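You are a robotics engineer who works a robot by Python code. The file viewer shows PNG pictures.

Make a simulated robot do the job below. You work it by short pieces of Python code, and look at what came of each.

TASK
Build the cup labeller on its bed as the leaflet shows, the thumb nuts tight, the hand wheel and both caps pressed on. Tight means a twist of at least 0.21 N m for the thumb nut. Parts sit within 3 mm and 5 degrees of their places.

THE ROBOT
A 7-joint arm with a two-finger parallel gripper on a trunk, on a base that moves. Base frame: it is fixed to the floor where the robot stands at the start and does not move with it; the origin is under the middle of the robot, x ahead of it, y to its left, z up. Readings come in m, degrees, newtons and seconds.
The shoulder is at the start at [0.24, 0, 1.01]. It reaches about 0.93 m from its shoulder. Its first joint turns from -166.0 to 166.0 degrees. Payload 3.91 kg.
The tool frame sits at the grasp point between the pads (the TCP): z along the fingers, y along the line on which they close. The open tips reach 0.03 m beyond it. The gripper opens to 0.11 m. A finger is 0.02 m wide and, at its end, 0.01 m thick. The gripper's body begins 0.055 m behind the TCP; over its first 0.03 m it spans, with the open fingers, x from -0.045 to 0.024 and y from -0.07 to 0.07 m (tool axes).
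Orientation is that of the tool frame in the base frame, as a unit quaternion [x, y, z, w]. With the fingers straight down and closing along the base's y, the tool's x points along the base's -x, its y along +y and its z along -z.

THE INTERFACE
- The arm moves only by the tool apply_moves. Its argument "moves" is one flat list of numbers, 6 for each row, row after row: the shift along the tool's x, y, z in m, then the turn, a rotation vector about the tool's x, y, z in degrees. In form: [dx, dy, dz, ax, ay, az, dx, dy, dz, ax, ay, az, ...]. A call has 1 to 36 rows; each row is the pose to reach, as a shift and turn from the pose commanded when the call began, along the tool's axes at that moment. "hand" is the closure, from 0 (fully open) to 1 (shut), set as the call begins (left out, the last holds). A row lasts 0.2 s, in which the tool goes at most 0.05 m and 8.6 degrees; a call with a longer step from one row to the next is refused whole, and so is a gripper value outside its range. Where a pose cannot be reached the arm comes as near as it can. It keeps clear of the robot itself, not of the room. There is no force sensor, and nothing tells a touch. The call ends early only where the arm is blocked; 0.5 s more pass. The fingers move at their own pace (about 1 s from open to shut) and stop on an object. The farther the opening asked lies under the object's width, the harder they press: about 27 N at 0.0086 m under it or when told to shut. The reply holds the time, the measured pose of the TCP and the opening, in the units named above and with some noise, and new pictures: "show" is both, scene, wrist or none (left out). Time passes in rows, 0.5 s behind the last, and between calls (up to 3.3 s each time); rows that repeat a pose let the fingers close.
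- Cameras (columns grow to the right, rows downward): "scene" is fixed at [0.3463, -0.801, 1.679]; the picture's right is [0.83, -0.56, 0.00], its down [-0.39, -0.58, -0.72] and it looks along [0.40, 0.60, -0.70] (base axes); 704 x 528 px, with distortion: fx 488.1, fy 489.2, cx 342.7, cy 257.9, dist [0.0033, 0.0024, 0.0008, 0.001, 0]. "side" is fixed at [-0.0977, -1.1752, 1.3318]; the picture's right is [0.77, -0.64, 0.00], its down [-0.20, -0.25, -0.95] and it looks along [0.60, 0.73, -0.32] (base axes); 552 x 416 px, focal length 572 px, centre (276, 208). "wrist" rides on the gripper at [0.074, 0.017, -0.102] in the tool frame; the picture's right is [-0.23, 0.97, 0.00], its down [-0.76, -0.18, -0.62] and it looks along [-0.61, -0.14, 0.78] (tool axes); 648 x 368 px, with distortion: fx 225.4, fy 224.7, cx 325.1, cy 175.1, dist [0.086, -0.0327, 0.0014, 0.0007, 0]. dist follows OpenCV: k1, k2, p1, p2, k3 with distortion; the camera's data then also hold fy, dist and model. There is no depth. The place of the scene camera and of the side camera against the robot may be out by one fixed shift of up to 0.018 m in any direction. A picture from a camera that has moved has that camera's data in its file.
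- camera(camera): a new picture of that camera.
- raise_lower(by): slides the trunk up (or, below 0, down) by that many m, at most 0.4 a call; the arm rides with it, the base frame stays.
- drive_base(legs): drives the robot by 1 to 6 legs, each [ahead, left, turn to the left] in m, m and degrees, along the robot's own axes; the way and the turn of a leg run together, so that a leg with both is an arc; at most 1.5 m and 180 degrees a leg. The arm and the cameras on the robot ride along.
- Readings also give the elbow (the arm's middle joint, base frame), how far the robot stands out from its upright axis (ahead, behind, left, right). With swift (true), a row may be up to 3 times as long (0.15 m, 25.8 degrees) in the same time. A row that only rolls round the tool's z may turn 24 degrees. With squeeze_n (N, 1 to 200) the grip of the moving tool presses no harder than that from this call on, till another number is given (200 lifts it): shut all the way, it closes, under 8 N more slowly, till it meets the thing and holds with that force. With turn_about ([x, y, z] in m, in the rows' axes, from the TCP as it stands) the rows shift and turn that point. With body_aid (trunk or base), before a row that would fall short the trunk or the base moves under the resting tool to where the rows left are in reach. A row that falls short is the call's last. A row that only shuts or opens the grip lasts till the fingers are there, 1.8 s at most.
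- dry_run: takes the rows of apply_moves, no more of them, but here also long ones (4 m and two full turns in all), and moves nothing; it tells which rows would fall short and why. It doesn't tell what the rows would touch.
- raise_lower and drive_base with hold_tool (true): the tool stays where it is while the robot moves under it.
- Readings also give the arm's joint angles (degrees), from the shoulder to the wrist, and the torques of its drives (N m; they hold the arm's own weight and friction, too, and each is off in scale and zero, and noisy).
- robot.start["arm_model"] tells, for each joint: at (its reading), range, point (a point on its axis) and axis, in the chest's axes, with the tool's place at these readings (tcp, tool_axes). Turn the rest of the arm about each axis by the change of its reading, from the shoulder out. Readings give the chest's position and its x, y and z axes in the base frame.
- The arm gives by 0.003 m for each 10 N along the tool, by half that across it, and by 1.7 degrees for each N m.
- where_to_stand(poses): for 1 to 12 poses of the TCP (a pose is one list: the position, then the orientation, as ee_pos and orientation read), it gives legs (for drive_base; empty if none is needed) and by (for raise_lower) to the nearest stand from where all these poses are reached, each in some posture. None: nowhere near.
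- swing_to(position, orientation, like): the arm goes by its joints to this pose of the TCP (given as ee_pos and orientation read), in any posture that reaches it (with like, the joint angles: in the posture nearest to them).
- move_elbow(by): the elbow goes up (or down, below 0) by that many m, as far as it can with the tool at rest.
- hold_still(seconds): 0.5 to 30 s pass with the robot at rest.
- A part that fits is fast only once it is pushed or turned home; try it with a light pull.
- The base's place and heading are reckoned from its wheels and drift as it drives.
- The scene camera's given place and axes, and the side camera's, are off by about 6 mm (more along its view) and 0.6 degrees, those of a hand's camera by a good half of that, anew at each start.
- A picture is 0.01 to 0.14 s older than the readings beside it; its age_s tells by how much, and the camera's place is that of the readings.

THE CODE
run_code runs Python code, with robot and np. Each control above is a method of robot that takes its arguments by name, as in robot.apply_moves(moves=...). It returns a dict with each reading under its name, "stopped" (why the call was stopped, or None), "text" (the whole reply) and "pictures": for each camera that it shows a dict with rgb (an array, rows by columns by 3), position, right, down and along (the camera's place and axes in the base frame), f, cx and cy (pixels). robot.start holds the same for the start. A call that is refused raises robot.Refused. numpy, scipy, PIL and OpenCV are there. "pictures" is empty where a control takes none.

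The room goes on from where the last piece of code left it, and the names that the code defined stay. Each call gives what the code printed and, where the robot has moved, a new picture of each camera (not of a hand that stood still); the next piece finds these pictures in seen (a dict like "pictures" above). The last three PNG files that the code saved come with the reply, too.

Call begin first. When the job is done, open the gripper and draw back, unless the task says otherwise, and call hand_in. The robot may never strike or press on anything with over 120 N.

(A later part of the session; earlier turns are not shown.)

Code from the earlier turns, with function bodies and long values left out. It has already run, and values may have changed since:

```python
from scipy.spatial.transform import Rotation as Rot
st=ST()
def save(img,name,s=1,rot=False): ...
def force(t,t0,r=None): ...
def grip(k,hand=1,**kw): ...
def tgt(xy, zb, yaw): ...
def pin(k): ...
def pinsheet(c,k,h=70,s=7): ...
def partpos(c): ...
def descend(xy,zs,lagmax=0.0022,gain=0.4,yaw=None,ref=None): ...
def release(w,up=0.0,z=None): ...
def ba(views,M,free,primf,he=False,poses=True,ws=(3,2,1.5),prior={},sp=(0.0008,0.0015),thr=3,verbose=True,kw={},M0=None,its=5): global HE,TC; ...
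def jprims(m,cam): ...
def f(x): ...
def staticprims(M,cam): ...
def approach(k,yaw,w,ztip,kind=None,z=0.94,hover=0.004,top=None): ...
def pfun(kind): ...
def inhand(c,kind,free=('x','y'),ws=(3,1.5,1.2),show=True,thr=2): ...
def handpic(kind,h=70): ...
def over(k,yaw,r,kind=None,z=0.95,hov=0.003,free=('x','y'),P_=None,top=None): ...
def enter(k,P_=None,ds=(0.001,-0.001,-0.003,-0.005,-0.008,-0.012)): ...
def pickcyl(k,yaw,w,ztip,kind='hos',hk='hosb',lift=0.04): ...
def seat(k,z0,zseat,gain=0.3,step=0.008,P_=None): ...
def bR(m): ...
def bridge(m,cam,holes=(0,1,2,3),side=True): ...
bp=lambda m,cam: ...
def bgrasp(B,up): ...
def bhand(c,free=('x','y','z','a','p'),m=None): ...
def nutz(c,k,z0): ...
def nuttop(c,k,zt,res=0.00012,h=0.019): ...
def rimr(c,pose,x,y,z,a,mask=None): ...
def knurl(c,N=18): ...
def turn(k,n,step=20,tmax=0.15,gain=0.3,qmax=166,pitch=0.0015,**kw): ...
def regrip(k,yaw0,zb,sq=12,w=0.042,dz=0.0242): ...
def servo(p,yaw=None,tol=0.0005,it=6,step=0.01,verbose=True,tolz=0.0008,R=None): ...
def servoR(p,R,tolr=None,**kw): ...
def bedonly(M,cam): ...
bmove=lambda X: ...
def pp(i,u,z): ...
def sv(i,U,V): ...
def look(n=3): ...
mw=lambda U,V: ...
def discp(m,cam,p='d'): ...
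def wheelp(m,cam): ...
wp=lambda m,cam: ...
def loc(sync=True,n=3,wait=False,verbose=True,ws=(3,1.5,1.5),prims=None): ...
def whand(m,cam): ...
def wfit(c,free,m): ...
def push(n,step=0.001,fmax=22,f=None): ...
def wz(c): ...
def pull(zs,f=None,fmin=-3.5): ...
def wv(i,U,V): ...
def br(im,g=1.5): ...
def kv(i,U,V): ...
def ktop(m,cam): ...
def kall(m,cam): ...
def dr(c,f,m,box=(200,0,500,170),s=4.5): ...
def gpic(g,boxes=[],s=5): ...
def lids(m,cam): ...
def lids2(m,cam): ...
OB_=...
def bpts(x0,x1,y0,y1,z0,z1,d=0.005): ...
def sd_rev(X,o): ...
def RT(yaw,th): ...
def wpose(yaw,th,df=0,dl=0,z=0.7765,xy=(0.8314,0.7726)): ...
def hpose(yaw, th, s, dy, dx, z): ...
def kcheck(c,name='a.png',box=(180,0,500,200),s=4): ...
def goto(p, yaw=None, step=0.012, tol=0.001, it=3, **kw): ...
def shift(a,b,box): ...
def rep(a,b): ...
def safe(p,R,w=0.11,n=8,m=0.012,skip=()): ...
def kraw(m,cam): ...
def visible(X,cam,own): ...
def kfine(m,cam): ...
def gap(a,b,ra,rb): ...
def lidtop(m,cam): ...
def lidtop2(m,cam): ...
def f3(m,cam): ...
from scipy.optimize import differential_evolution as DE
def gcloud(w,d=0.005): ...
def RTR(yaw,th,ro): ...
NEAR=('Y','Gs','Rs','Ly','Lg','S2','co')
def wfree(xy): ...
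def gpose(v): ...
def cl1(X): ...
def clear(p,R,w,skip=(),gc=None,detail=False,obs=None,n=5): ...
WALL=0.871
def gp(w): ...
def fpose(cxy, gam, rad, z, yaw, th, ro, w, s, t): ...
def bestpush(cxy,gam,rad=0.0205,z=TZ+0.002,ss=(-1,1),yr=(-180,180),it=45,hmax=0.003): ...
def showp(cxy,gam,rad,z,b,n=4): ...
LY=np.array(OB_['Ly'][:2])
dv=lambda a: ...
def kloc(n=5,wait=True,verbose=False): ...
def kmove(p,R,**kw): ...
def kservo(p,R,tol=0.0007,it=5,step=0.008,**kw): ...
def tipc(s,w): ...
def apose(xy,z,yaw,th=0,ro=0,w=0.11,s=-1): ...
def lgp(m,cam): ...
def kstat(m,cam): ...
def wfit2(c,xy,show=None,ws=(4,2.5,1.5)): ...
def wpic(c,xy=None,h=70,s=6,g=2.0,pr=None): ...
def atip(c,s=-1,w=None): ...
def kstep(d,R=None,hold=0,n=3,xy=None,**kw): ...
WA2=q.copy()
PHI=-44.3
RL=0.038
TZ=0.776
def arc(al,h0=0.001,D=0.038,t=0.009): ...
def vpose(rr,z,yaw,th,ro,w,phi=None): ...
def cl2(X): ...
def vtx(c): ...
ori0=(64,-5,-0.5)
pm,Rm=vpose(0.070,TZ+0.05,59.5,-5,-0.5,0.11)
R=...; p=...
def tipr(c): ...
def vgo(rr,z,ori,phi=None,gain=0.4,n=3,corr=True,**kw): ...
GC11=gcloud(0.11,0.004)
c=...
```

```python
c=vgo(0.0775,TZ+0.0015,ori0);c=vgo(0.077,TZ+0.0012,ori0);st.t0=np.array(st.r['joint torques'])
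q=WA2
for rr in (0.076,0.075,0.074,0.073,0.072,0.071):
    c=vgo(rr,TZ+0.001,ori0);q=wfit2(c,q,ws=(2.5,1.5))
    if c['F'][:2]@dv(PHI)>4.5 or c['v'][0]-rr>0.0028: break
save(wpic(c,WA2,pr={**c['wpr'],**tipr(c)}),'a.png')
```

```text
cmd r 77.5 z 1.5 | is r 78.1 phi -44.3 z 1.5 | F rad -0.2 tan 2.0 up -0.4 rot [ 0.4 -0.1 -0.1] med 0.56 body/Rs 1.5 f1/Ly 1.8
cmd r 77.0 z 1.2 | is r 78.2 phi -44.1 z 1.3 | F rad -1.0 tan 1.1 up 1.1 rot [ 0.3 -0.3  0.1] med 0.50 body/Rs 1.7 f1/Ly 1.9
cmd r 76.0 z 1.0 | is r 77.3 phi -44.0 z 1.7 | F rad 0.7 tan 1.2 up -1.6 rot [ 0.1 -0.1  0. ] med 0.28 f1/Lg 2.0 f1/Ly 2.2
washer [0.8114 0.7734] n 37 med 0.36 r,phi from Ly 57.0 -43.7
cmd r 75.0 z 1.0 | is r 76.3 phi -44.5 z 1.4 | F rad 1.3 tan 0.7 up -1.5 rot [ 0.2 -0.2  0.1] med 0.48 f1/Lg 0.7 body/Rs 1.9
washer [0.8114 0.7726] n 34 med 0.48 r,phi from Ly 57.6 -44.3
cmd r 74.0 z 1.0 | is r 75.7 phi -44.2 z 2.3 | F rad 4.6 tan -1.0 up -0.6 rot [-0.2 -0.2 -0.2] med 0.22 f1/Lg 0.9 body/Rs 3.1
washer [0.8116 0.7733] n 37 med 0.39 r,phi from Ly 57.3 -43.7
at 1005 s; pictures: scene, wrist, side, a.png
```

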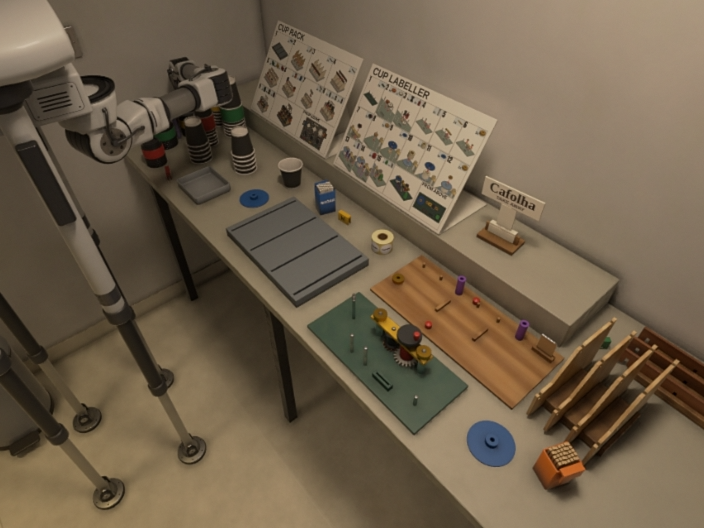

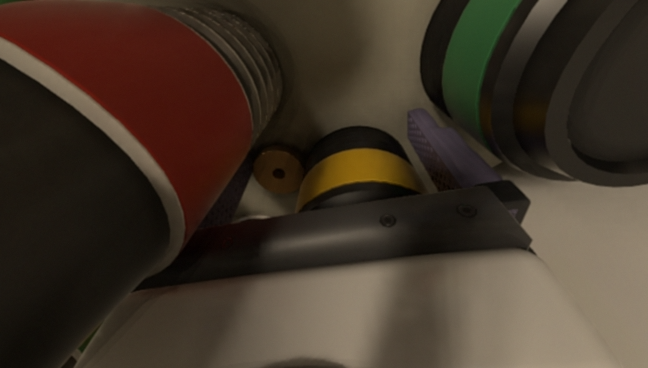

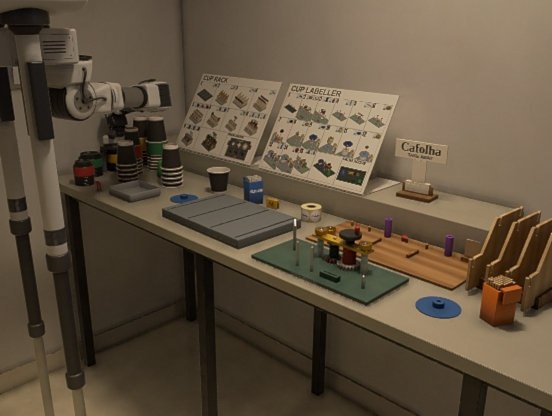

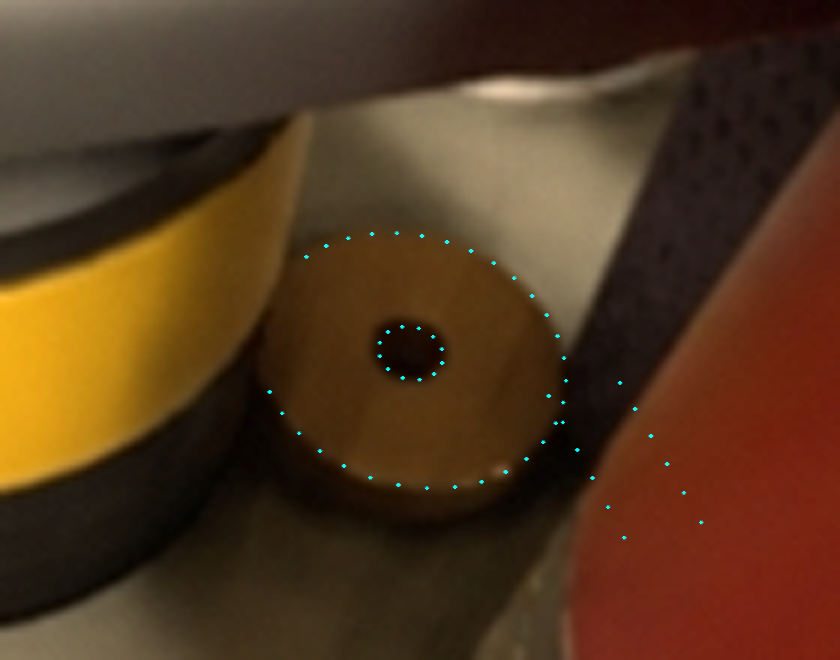

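```python
def wmodel(m,cam,full=False):
    # washer: centre x,y,z ; axis tilted by al toward azimuth az
    a=np.radians(m['al']);u=np.r_[dv(m['az']),0];nrm=np.cos(a)*np.array([0,0,1.])-np.sin(a)*u;e1=np.cos(a)*u+np.sin(a)*np.array([0,0,1.]);e2=np.cross(nrm,e1)
    C=np.array([m['x'],m['y'],m['z']]);o={}
    def ring(h,r,n):
        t=np.linspace(0,2*np.pi,n,endpoint=False)[:,None];return C+h*nrm+r*(np.cos(t)*e1+np.sin(t)*e2),-np.sin(t)*e1+np.cos(t)*e2
    o['t']=ring(0.0045,0.0187,36);o['b']=ring(-0.0045,0.0187,36);o['h']=ring(0.0045,0.004,12)
    return o
def wat(al,phi=None):
    phi=PHI if phi is None else phi;a=np.radians(al);r=0.0382+0.005*np.sin(a)+0.019*np.cos(a);xy=LY+r*dv(phi)
    return dict(x=xy[0],y=xy[1],z=TZ+0.019*np.sin(a)+0.0048*np.cos(a),al=al,az=phi)
def ori(al): return (np.interp(al,[0,15,30,45,60,75,90],[62.7,61.5,60.3,58.3,56,54,54]),np.interp(al,[0,45,75],[-5,-6,-4]),np.interp(al,[0,15,45,75],[-0.5,-2.3,-2.3,0]))
PHI=-44.2;ims=[]
def arcgo(al,pre=0.002,zl=0.0008):
    x,z=arc(al,0.0015,0.038,0.010);a=np.radians(max(0,al-15))
    c=vgo(RL+x-pre*np.cos(a),TZ+z+zl-pre*np.sin(a),ori(al));pr=wmodel(wat(al),None);pr.pop('b');ims.append(wpic(c,WA2,60,5,pr={**pr}));print('   al',al,'nominal r %.1f z %.1f'%((RL+x)*1e3,z*1e3));return c
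for al in (3,7,11,15,19,23): c=arcgo(al)
save(np.vstack([np.hstack(ims[0:3]),np.hstack(ims[3:6])]),'a.png')
```

```text
cmd r 74.4 z 4.3 | is r 75.5 phi -45.3 z 3.6 | F rad 3.9 tan -1.5 up -1.2 rot [-0.2 -0.1 -0.3] med 0.27 f1/Lg 1.3 body/Rs 2.1
   al 3 nominal r 76.4 z 3.5
cmd r 74.8 z 6.9 | is r 76.0 phi -44.7 z 6.8 | F rad 4.4 tan -1.0 up -1.6 rot [-0.4 -0.1 -0.3] med 0.33 f1/Lg 2.6 f1/Ly 2.7
   al 7 nominal r 76.8 z 6.1
cmd r 74.9 z 9.5 | is r 76.1 phi -44.8 z 8.6 | F rad 3.3 tan -0.4 up -1.3 rot [-0.2  0.1 -0. ] med 0.46 f1/Lg 2.4 f1/Ly 2.9
   al 11 nominal r 76.9 z 8.7
cmd r 74.9 z 12.1 | is r 76.1 phi -44.3 z 12.8 | F rad 1.8 tan 0.7 up -1.1 rot [-0.  -0.2 -0.2] med 0.51 f1/Ly 2.7 f1/Lg 3.4
   al 15 nominal r 76.9 z 11.3
cmd r 74.7 z 14.5 | is r 75.9 phi -44.6 z 14.4 | F rad 3.7 tan 0.6 up -1.4 rot [ 0.1 -0.2 -0.1] med 0.53 f1/Ly 3.0 body/Rs 3.1
   al 19 nominal r 76.7 z 13.8
cmd r 74.3 z 16.8 | is r 75.3 phi -44.2 z 17.2 | F rad 2.1 tan 0.8 up -1.5 rot [-0.  -0.4 -0.3] med 0.30 f1/Ly 2.7 body/Rs 3.9
   al 23 nominal r 76.3 z 16.2
at 1008 s; pictures: scene, wrist, side, a.png
```

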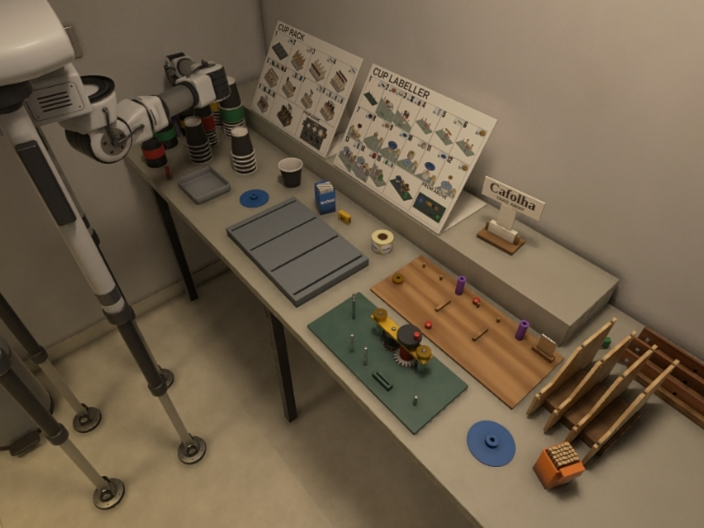

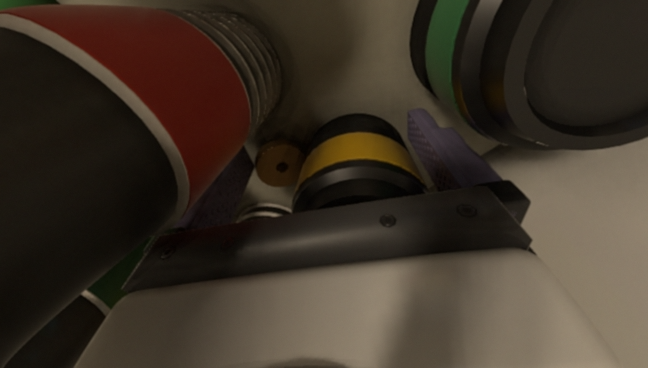

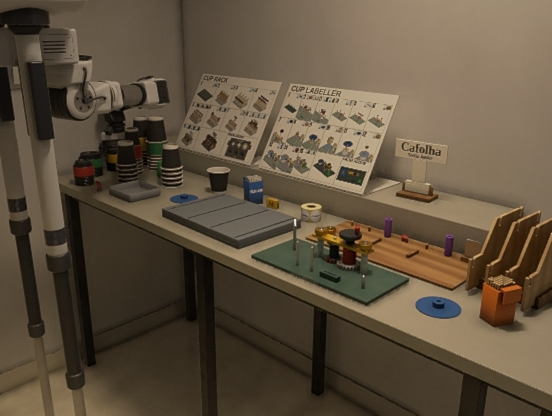

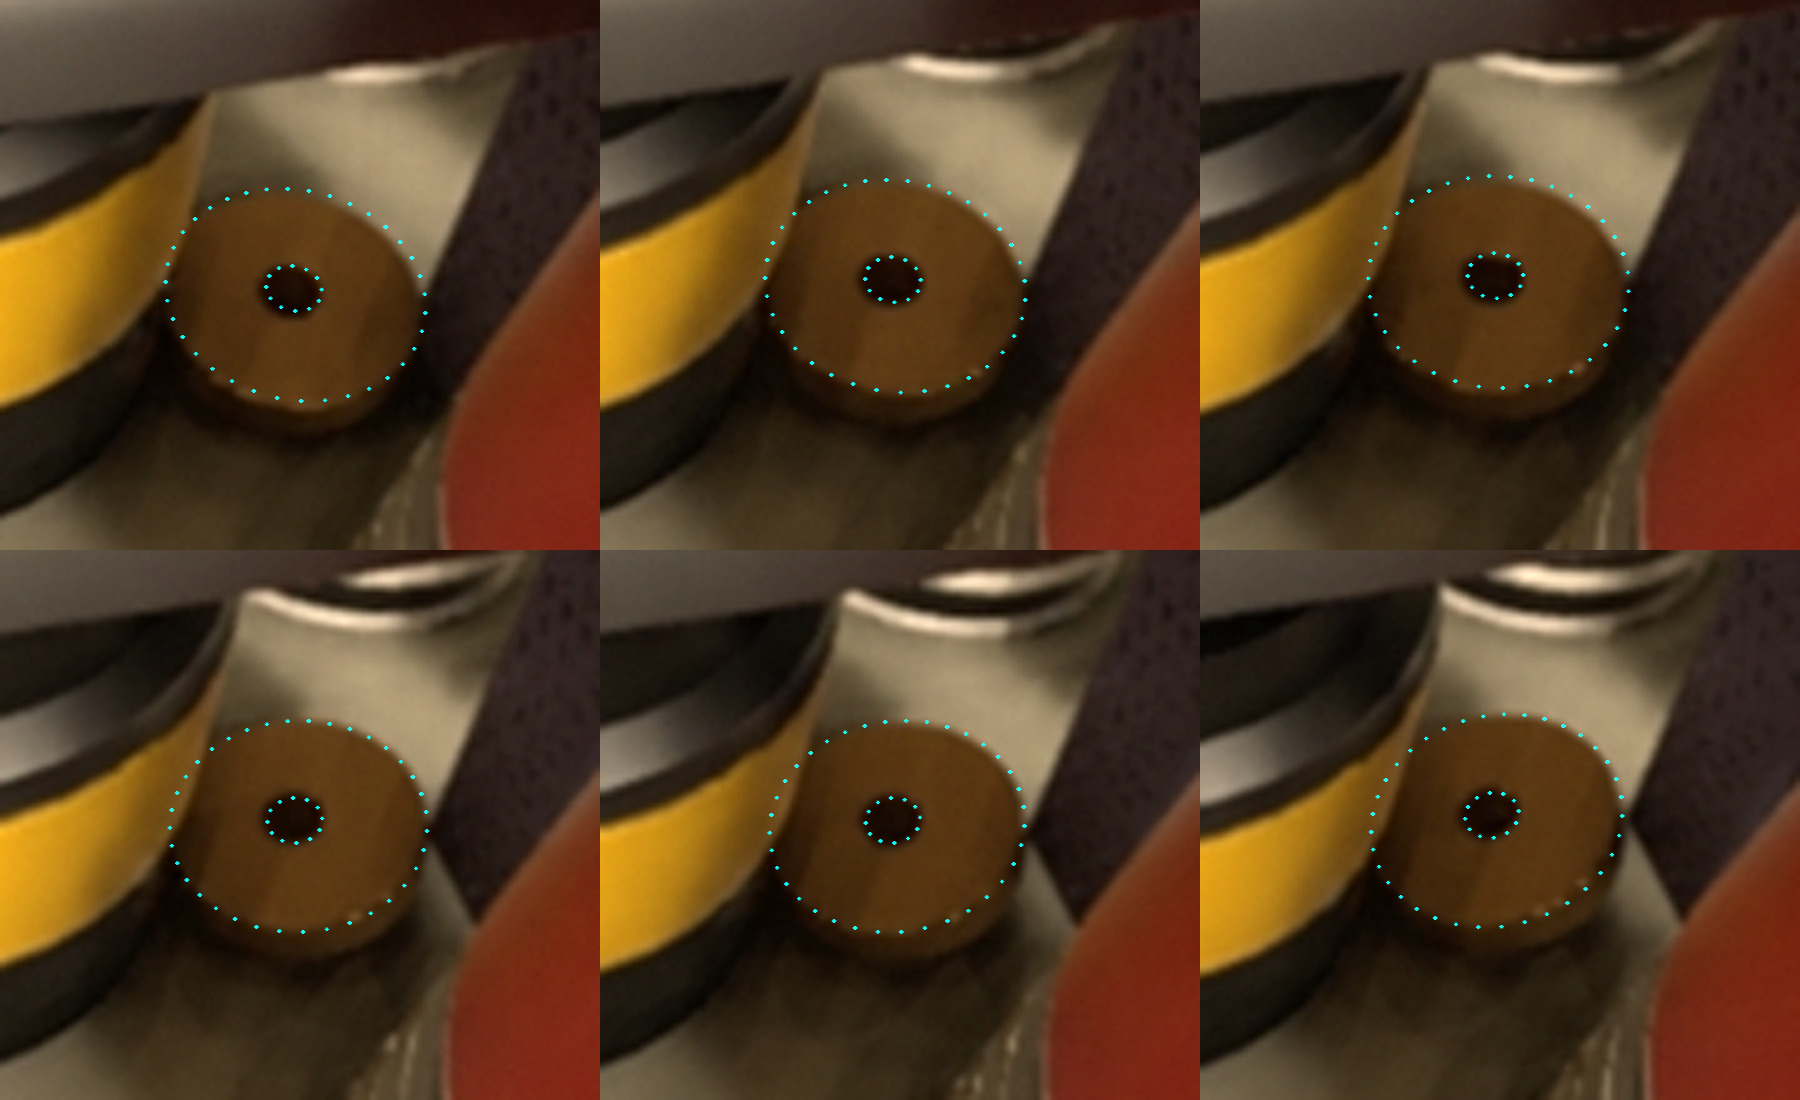

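```python
ims=[]
for al in (27,31,35,39,43,47,51,55,59): c=arcgo(al,0.0025)
save(np.vstack([np.hstack(ims[i:i+3]) for i in (0,3,6)]),'a.png')
```

```text
cmd r 73.3 z 18.9 | is r 74.8 phi -44.6 z 19.8 | F rad 3.4 tan 0.5 up -1.0 rot [ 0.2 -0.1  0. ] med 0.46 f1/Ly 3.3 f1/Lg 3.4
   al 27 nominal r 75.7 z 18.6
cmd r 72.5 z 21.0 | is r 73.5 phi -44.4 z 21.7 | F rad 2.7 tan -1.3 up -0.5 rot [-0.2 -0.3 -0.3] med 0.22 f1/Ly 3.7 f1/Lg 4.0
   al 31 nominal r 75.0 z 20.9
cmd r 71.7 z 23.0 | is r 72.5 phi -44.1 z 23.3 | F rad 1.7 tan -0.5 up -0.2 rot [-0.1 -0.1 -0.3] med 0.31 f1/Ly 3.7 f1/Lg 5.0
   al 35 nominal r 74.0 z 23.0
cmd r 70.6 z 24.9 | is r 71.4 phi -43.5 z 25.3 | F rad 0.7 tan 1.0 up -2.0 rot [ 0.1 -0.   0.1] med 0.31 f1/Ly 4.2 f1/Lg 5.4
   al 39 nominal r 72.9 z 25.1
cmd r 69.4 z 26.6 | is r 70.4 phi -45.1 z 27.4 | F rad -0.6 tan 1.9 up -2.1 rot [ 0.3 -0.3 -0.3] med 0.61 f1/Lg 4.7 f1/Ly 5.4
   al 43 nominal r 71.6 z 27.0
cmd r 68.0 z 28.3 | is r 68.7 phi -44.0 z 29.7 | F rad -0.0 tan 1.4 up -1.8 rot [-0.  -0.1  0.1] med 0.30 f1/Lg 5.9 f1/Ly 6.1
   al 47 nominal r 70.1 z 28.8
cmd r 66.5 z 29.8 | is r 66.3 phi -44.3 z 32.0 | F rad 1.4 tan -2.1 up -1.1 rot [ 0.2  0.  -0.2] med 0.24 f1/Lg 6.6 f1/Ly 7.8
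   al 51 nominal r 68.5 z 30.5
cmd r 64.8 z 31.2 | is r 65.5 phi -43.6 z 31.7 | F rad -0.2 tan 1.1 up -1.7 rot [ 0.3 -0.   0.1] med 0.21 f1/Lg 7.9 f1/Ly 7.9
   al 55 nominal r 66.8 z 32.0
cmd r 63.1 z 32.4 | is r 63.3 phi -44.7 z 32.9 | F rad 0.2 tan -1.1 up -1.9 rot [ 0. -0. -0.] med 0.18 f1/Lg 7.7 wrist/wall 8.2
   al 59 nominal r 64.9 z 33.3
at 1014 s; pictures: scene, wrist, side, a.png
```

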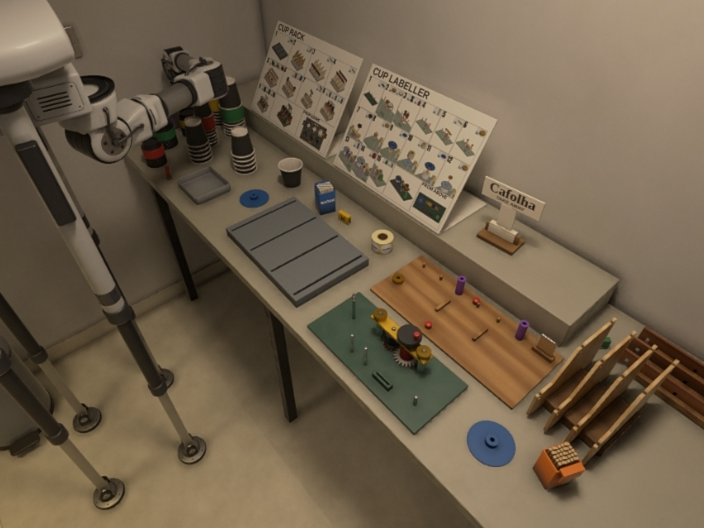

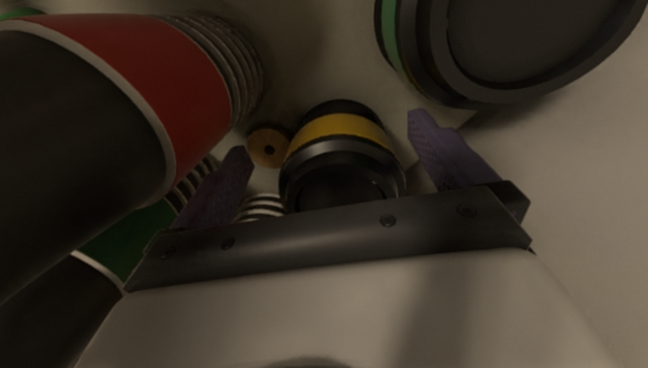

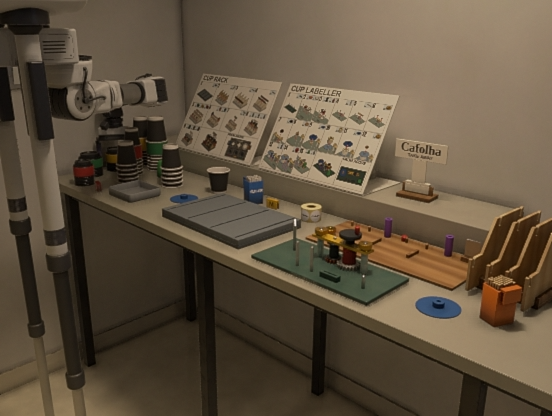

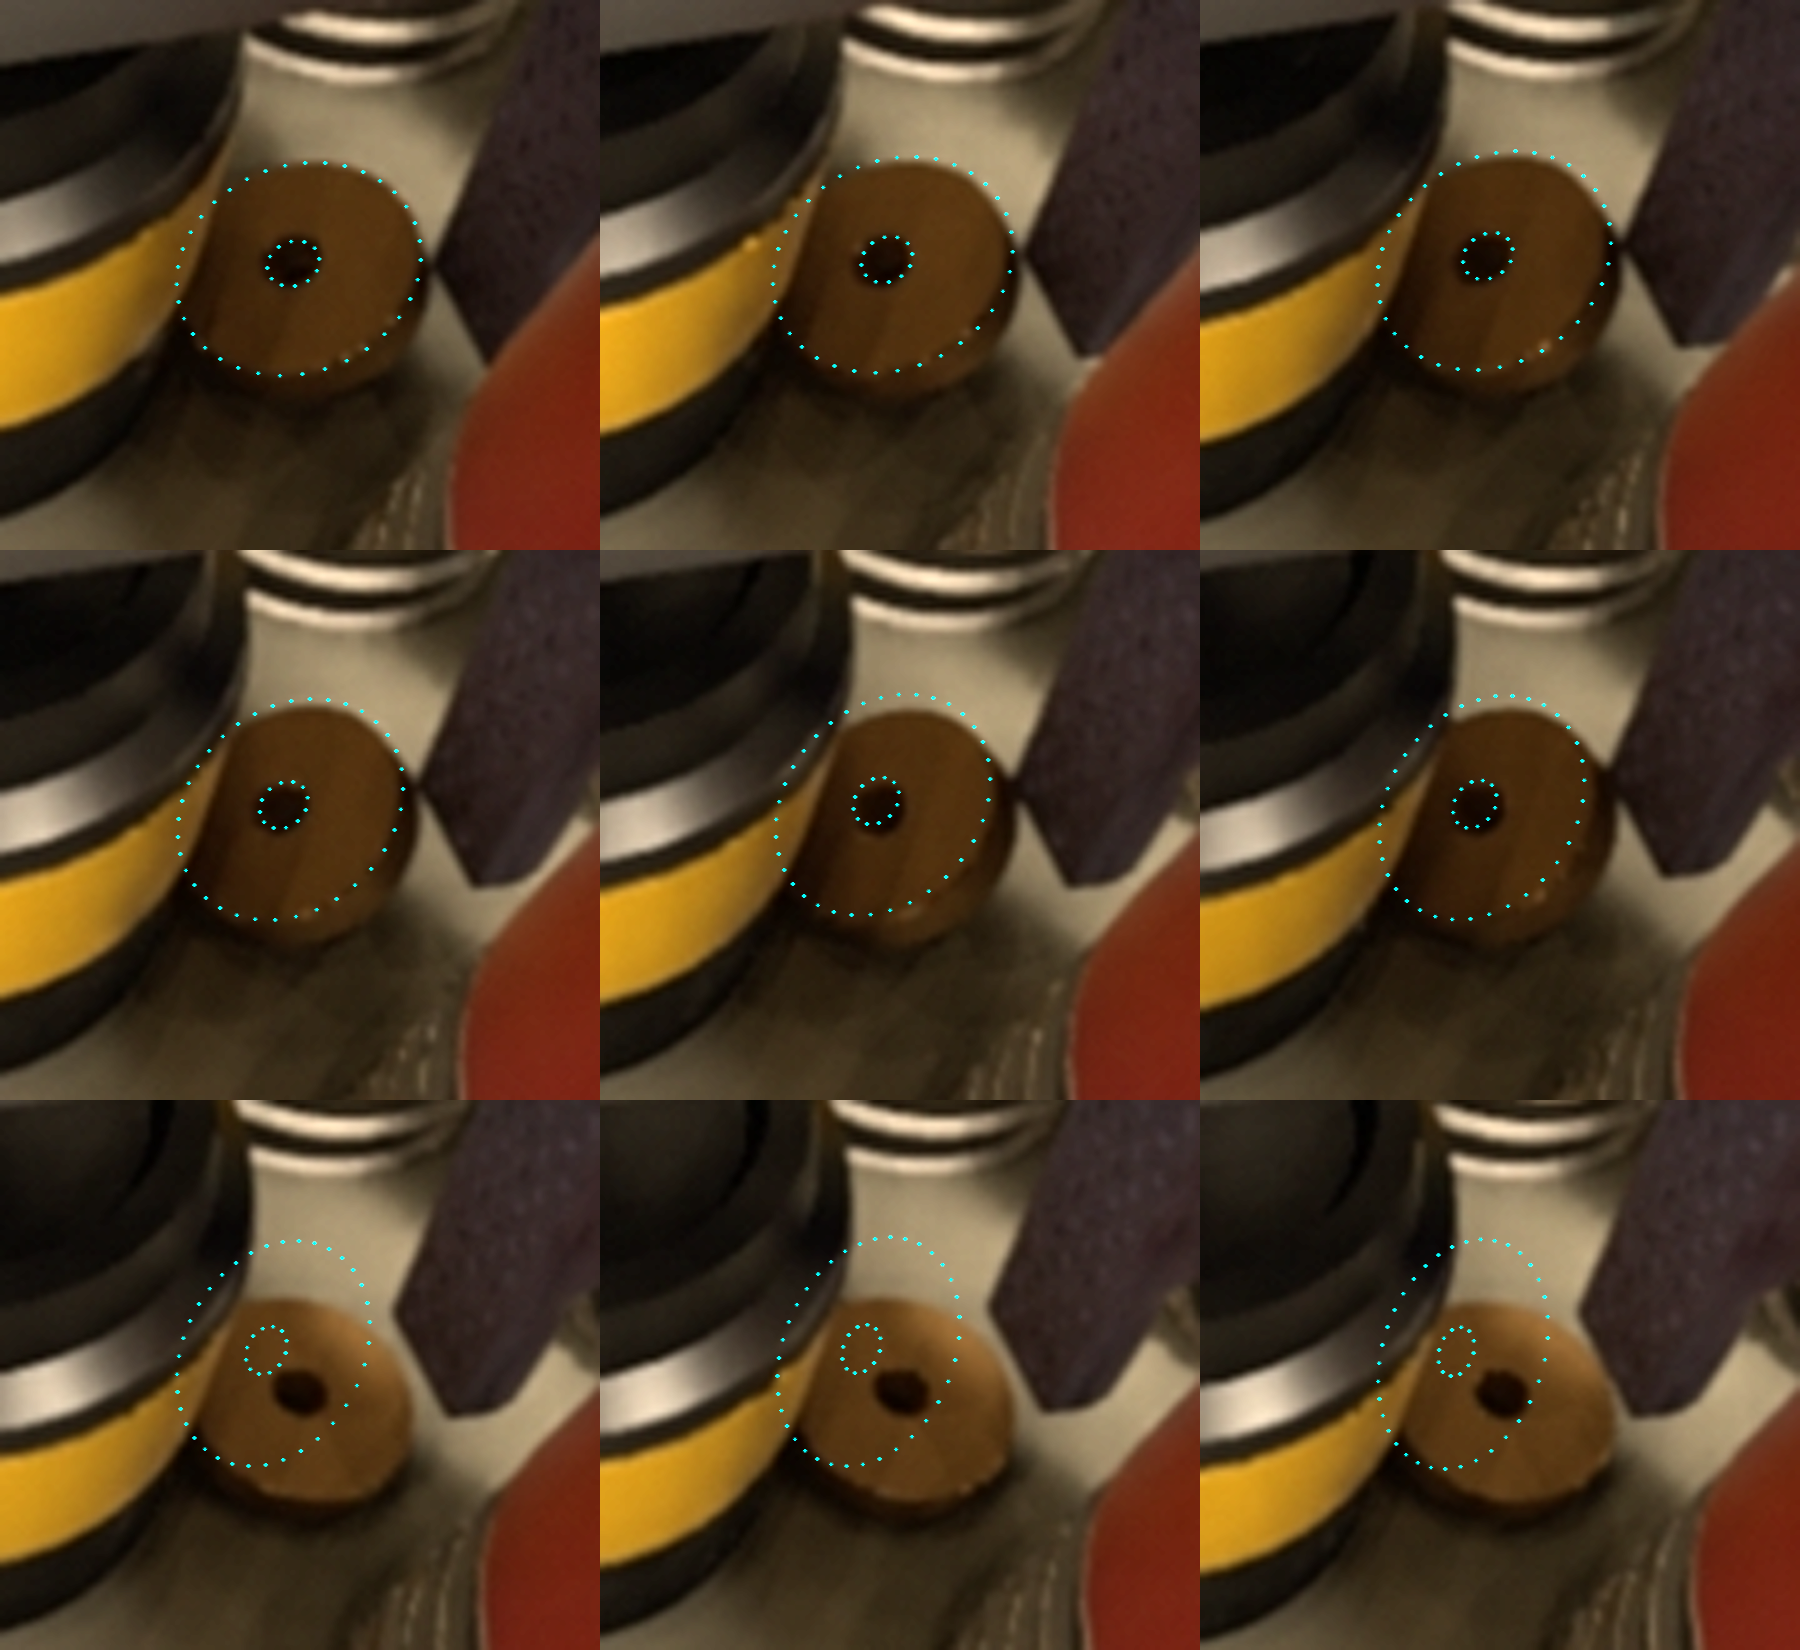

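```python
c=kloc(6);q=wfit2(c,WA2+[-0.001,-0.001]);WA2=q.copy();PHI=float(np.degrees(np.arctan2(*(q-LY)[::-1])));r0=np.hypot(*(q-LY))+0.019+0.002
def bestori(rr,z,x0=(64,-5,-0.5)):
    def cost(v):
        p,R=vpose(rr,z,*v,0.11);X=gp(0.11)@R.T+p;return -cl2(X)+3e-5*(abs(v[1]+3)+abs(v[2]))+max(0,TZ+0.0003-X[:,2].min())*5
    r=DE(cost,[(50,68),(-9,-2),(-4,4)],maxiter=25,popsize=8,seed=1,tol=0,polish=False);return r.x,clear(*vpose(rr,z,*r.x,0.11),0.11,detail=True,n=4)
print(PHI,r0,bestori(r0,TZ+0.001))
for al in (0,15,30,45,60,75,90):
    x,z=arc(al,0.0015,0.038,0.010);print(al,*bestori(RL+x-0.001,TZ+z))
save(wpic(c,WA2),'a.png')
```

```text
washer [0.8115 0.7707] n 29 med 0.33 r,phi from Ly 59.0 -45.5
-45.52699110806732 0.08004571421190042 (array([67.9487, -6.861 ,  2.7672]), 'f1/Ly 1.6 body/Rs 1.9 f1/Lg 2.0 cam/Rs 3.4')
0 [61.0615 -5.3452 -0.5096] body/Rs 2.3 f1/Lg 2.4 f1/Ly 2.4 motor/Ly 5.9
15 [60.1924 -6.1005 -3.1241] f1/Ly 3.2 f1/Lg 3.2 body/Rs 3.3 f-1/Rs 6.0
30 [59.3657 -6.2053 -2.8783] f1/Ly 3.7 f1/Lg 3.7 body/Rs 4.4 f-1/Rs 6.3
45 [57.4885 -6.6619 -2.3534] f1/Ly 5.7 f1/Lg 5.7 wrist/wall 5.7 f-1/Rs 7.3
60 [55.5176 -6.0404  0.0033] f-1/Rs 8.5 f1/Lg 8.5 wrist/wall 8.6 f1/Ly 9.4
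75 [53.5646 -4.0833  1.0746] f-1/Rs 11.3 f1/Lg 11.3 wrist/wall 11.4 body/Rs 12.4
90 [54.4322 -2.9937  0.5143] f-1/Ly 6.3 wrist/wall 6.4 f1/Lg 10.1 body/wall 12.2
at 1014 s; pictures: scene, wrist, side, a.png
```

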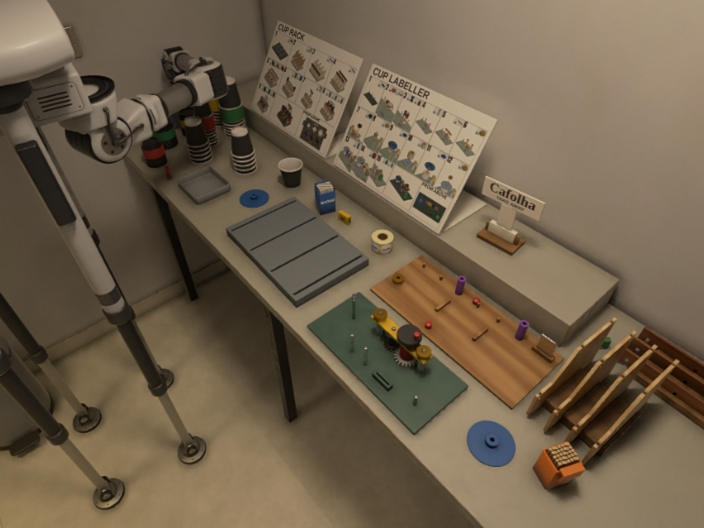

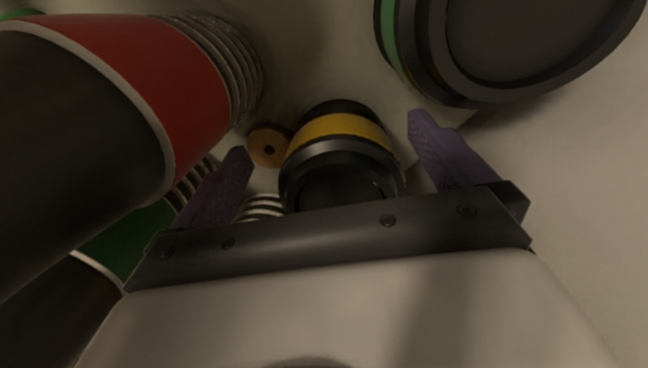

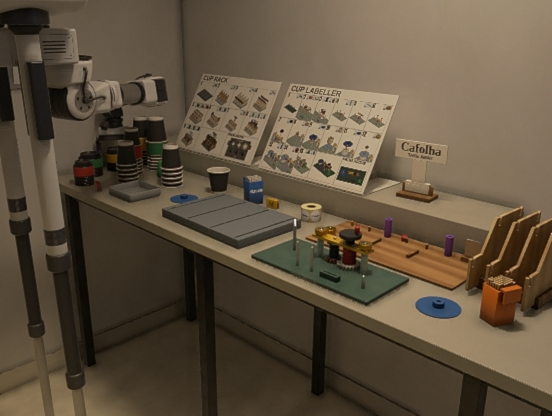

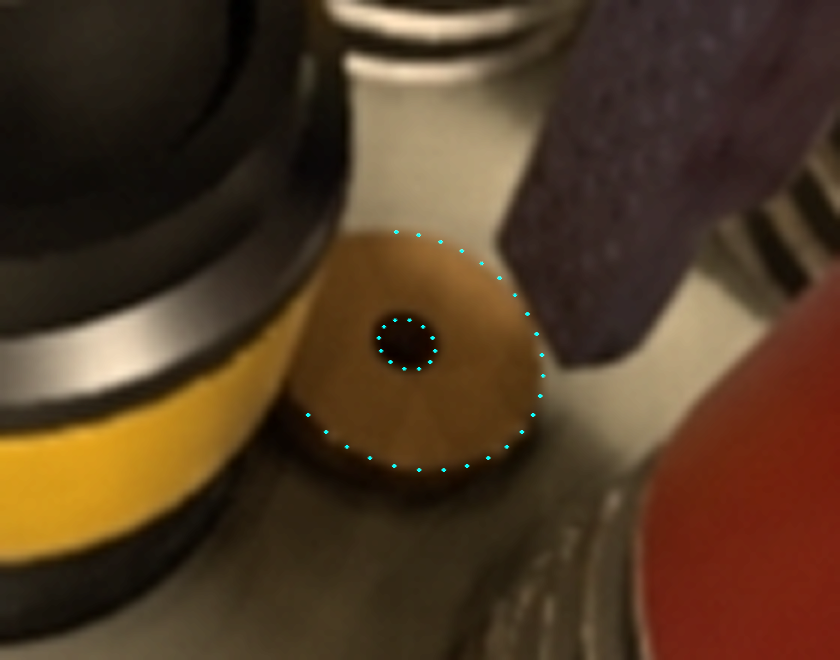

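```python
o1=(58,-4,0)
p,R=vpose(0.066,TZ+0.014,*o1,0.11);print(safe(p,R,m=0.002));c=kservo(p,R,step=0.005,tol=0.0008);st.t0=np.array(st.r['joint torques'])
for z in (0.011,0.0095,0.008,0.007,0.006):
    c=vgo(0.066,TZ+z,o1,corr=False)
    if c['e'][2]>0.0018 and c['F'][2]>2: break
for rr,ph in ((0.0645,-45.0),(0.063,-44.5),(0.0625,-44.3)): c=vgo(rr,TZ+z,o1,phi=ph,corr=False)
c=vgo(0.064,TZ+0.016,o1,phi=-44.3,corr=False)
PHI=-44.5
p,R=vpose(0.072,TZ+0.022,61,-5,-1,0.11);print(safe(p,R,m=0.001));kmove(p,R,step=0.004)
p,R=vpose(0.078,TZ+0.016,*ori0,0.11);print(safe(p,R,m=0.001));c=kservo(p,R,step=0.004,tol=0.0007);q=wfit2(c,LY+0.0573*dv(PHI));WA2=q.copy()
save(wpic(c,WA2,pr={**c['wpr'],**tipr(c)}),'a.png')
```

```text
0.003277970631233043
kservo 0 err [-0.5 -0.1  0.7] [ 0.25 -0.08 -0.19] n 87 med 0.41 sd [0.1 0.2 0.2] q7 -145.2 | body/Rs 2.7 f1/Lg 3.5 f-1/Rs 7.8
cmd r 66.0 z 11.0 | is r 66.7 phi -46.0 z 11.7 | F rad 0.0 tan -0.5 up -0.6 rot [ 0.1  0.1 -0.4] med 0.23 body/Rs 2.4 f1/Lg 4.0
cmd r 66.0 z 9.5 | is r 66.8 phi -45.9 z 11.1 | F rad 0.5 tan -1.5 up 0.4 rot [ 0.2  0.  -0.3] med 0.25 body/Rs 2.3 f1/Lg 4.1
cmd r 66.0 z 8.0 | is r 67.0 phi -46.1 z 9.1 | F rad 1.3 tan -2.0 up 1.0 rot [ 0.1  0.1 -0.3] med 0.45 body/Rs 2.2 f1/Lg 3.8
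cmd r 66.0 z 7.0 | is r 66.9 phi -46.0 z 9.6 | F rad 1.0 tan -0.5 up 1.3 rot [ 0.1 -0.  -0.4] med 0.29 body/Rs 2.3 f1/Lg 4.1
cmd r 66.0 z 6.0 | is r 66.8 phi -46.0 z 9.6 | F rad 1.1 tan -2.5 up 4.0 rot [ 0.1 -0.1 -0.4] med 0.32 body/Rs 2.3 f1/Lg 4.0
cmd r 64.5 z 6.0 | is r 66.6 phi -45.1 z 9.4 | F rad 1.7 tan -2.6 up 3.9 rot [ 0.1 -0.4 -0.4] med 0.27 body/Rs 3.2 f1/Lg 4.9
cmd r 63.0 z 6.0 | is r 65.2 phi -44.2 z 9.4 | F rad 1.8 tan -0.8 up 3.7 rot [ 0.  -0.4 -0.4] med 0.26 body/Rs 4.7 f1/Lg 5.6
cmd r 62.5 z 6.0 | is r 65.0 phi -44.2 z 9.4 | F rad 3.9 tan -2.0 up 4.0 rot [ 0.  -0.5 -0.4] med 0.31 body/Rs 4.8 f1/Lg 5.6
cmd r 64.0 z 16.0 | is r 64.7 phi -43.8 z 16.4 | F rad -0.2 tan 0.2 up -1.1 rot [ 0.2 -0.1 -0.3] med 0.34 body/Rs 5.3 f1/Lg 5.9
0.0019793726768428943
0.0016099940690549805
kservo 2 err [ 0.1 -0.6 -0.2] [-0.09  0.09 -0.01] n 83 med 0.66 sd [0.2 0.2 0.2] q7 -152.2 | body/Rs 1.5 f1/Lg 2.0 f1/Ly 2.4
washer [0.8115 0.7731] n 40 med 0.29 r,phi from Ly 57.3 -43.9
at 1023 s; pictures: scene, wrist, side, a.png
```

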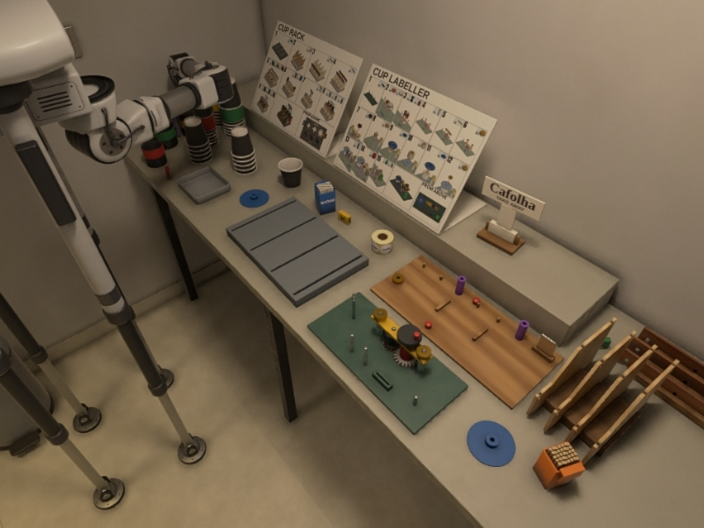

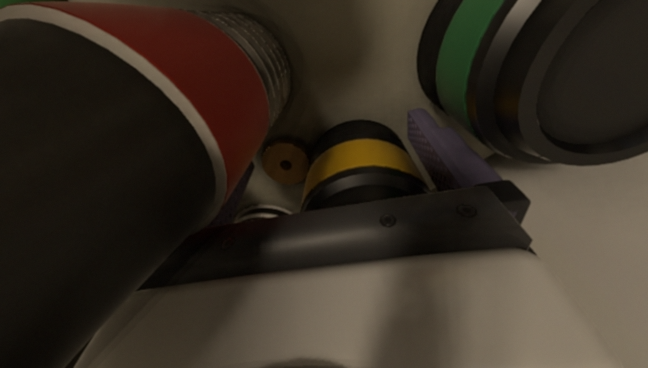

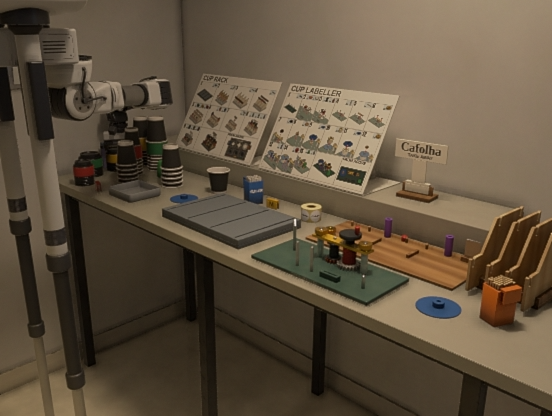

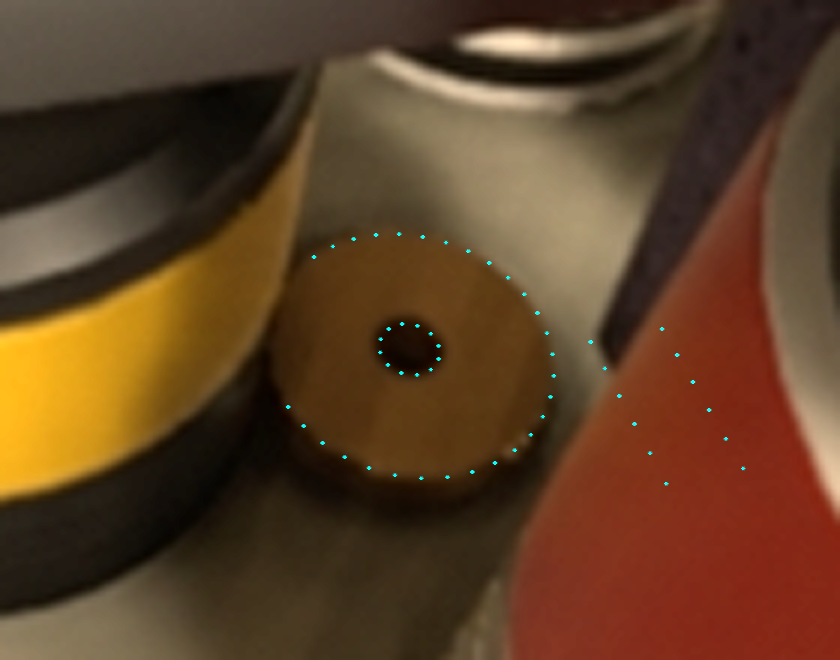

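```python
PHI=-44.5
for z in (0.010,0.006,0.003,0.0012): c=vgo(0.0775,TZ+z,ori0)
st.t0=np.array(st.r['joint torques'])
for rr in (0.076,0.0745,0.0732): c=vgo(rr,TZ+0.0005,ori(0))
PRE=[0.003];ims=[]
def arcgo2(al,target=0.0026):
    x,z=arc(al,0.002,0.038,0.010);a=np.radians(max(0,al-13));rr=RL+x-PRE[0]*np.cos(a);zz=TZ+z-PRE[0]*np.sin(a)
    c=vgo(rr,zz,ori(al));lag=(c['v'][0]-rr)*np.cos(a)+(c['v'][2]-zz)*np.sin(a);Fd=c['F'][:2]@dv(PHI)*np.cos(a)+c['F'][2]*np.sin(a)
    PRE[0]=float(np.clip(PRE[0]+0.6*(target-lag),0.002,0.0065));print('   al',al,'lag %.1f F %.1f pre %.1f'%(lag*1e3,Fd,PRE[0]*1e3))
    pr=wmodel(wat(al),None);pr.pop('b');ims.append(wpic(c,WA2,60,5,pr=pr));c['lag']=lag;return c
for al in (4,8,12,16,20,24,28,32,36,40,44,48):
    c=arcgo2(al)
    if c['lag']<0.0008 and al>20: break
save(np.vstack([np.hstack(ims[-6:-3]),np.hstack(ims[-3:])]),'a.png')
```

```text
cmd r 77.5 z 10.0 | is r 77.5 phi -43.9 z 10.0 | F rad 0.8 tan -1.7 up 0.5 rot [-0.1  0.1 -0.1] med 0.54 f1/Ly 1.9 f1/Lg 2.4
cmd r 77.5 z 6.0 | is r 77.4 phi -44.0 z 5.2 | F rad -0.5 tan 1.3 up 0.5 rot [-0.1  0.2 -0.1] med 0.47 f1/Ly 1.8 f1/Lg 2.3
cmd r 77.5 z 3.0 | is r 77.7 phi -44.2 z 2.8 | F rad 0.7 tan -1.2 up 0.3 rot [ 0.1 -0.   0.2] med 0.36 f1/Lg 1.9 body/Rs 2.1
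cmd r 77.5 z 1.2 | is r 77.5 phi -45.4 z 2.6 | F rad 0.4 tan -0.8 up 0.0 rot [ 0.   0.1 -0.3] med 0.67 f1/Lg 0.9 body/Rs 1.0
cmd r 76.0 z 0.5 | is r 75.9 phi -44.5 z 1.7 | F rad 1.1 tan -0.5 up 0.5 rot [-0.2  0.   0.5] med 0.30 f1/Lg 1.5 f1/Ly 2.7
cmd r 74.5 z 0.5 | is r 75.9 phi -44.5 z 1.7 | F rad 4.3 tan -0.1 up 1.6 rot [-0.2  0.   0.3] med 0.32 f1/Lg 1.6 f1/Ly 2.6
cmd r 73.2 z 0.5 | is r 74.3 phi -45.0 z -1.0 | F rad 5.4 tan -2.3 up 2.6 rot [ 0.   0.1 -0.2] med 0.91 f1/Lg 0.7 body/Rs 2.5
cmd r 73.5 z 4.6 | is r 76.0 phi -43.7 z 2.3 | F rad 4.2 tan 0.6 up -0.8 rot [-0.2 -0.2  0.4] med 0.45 f1/Ly 2.5 f1/Lg 2.6
   al 4 lag 2.5 F 4.2 pre 3.1
cmd r 73.7 z 7.3 | is r 76.0 phi -44.7 z 6.0 | F rad 3.3 tan 1.6 up -1.0 rot [-0.3 -0.1 -0. ] med 0.46 f1/Lg 2.2 body/Rs 3.0
   al 8 lag 2.3 F 3.3 pre 3.2
cmd r 73.6 z 9.9 | is r 76.1 phi -44.6 z 8.9 | F rad 3.5 tan 1.2 up -1.3 rot [-0.4 -0.  -0.1] med 0.35 f1/Lg 2.7 f1/Ly 3.0
   al 12 lag 2.5 F 3.5 pre 3.3
cmd r 73.4 z 12.2 | is r 76.1 phi -45.1 z 10.6 | F rad 4.6 tan 1.4 up -0.8 rot [-0.4  0.1 -0.1] med 0.46 f1/Lg 2.5 body/Rs 3.2
   al 16 lag 2.6 F 4.6 pre 3.3
cmd r 73.1 z 14.5 | is r 75.7 phi -44.8 z 13.7 | F rad 5.4 tan -1.1 up 0.6 rot [-0.6 -0.3 -0.1] med 0.28 f1/Lg 3.0 f1/Ly 3.3
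   al 20 lag 2.4 F 5.4 pre 3.4
cmd r 72.6 z 16.6 | is r 75.5 phi -44.5 z 15.1 | F rad 4.5 tan 0.9 up -0.3 rot [-0.5 -0.4  0. ] med 0.34 f1/Ly 3.0 f1/Lg 3.5
   al 24 lag 2.6 F 4.3 pre 3.5
cmd r 72.0 z 18.7 | is r 74.6 phi -44.7 z 18.8 | F rad 4.0 tan 0.9 up -0.1 rot [-0.5 -0.4 -0. ] med 0.41 f1/Lg 3.4 f1/Ly 3.5
   al 28 lag 2.6 F 3.9 pre 3.5
cmd r 71.2 z 20.7 | is r 73.8 phi -44.3 z 20.5 | F rad 4.9 tan -2.1 up 0.7 rot [-0.5 -0.5  0.1] med 0.23 f1/Ly 3.7 f1/Lg 3.7
   al 32 lag 2.4 F 4.9 pre 3.6
cmd r 70.1 z 22.5 | is r 72.2 phi -44.8 z 24.4 | F rad 4.4 tan -0.3 up 1.2 rot [-0.4 -0.5  0.1] med 0.32 f1/Lg 3.6 f1/Ly 4.7
   al 36 lag 2.6 F 4.5 pre 3.6
cmd r 69.1 z 24.3 | is r 70.7 phi -44.1 z 25.7 | F rad 3.9 tan -1.3 up 1.6 rot [-0.3 -0.7  0.2] med 0.21 f1/Lg 4.4 f1/Ly 5.1
   al 40 lag 2.1 F 4.3 pre 3.9
cmd r 67.6 z 25.8 | is r 70.0 phi -44.7 z 26.8 | F rad 3.6 tan -1.3 up 1.5 rot [-0.4 -0.8  0.1] med 0.25 f1/Lg 4.5 f1/Ly 5.6
   al 44 lag 2.5 F 3.9 pre 3.9
cmd r 66.2 z 27.3 | is r 68.2 phi -45.0 z 29.7 | F rad 1.5 tan 0.8 up 0.9 rot [-0.2 -0.5  0.2] med 0.33 f1/Lg 4.5 wrist/wall 7.0
   al 48 lag 3.0 F 1.7 pre 3.7
at 1034 s; pictures: scene, wrist, side, a.png
```

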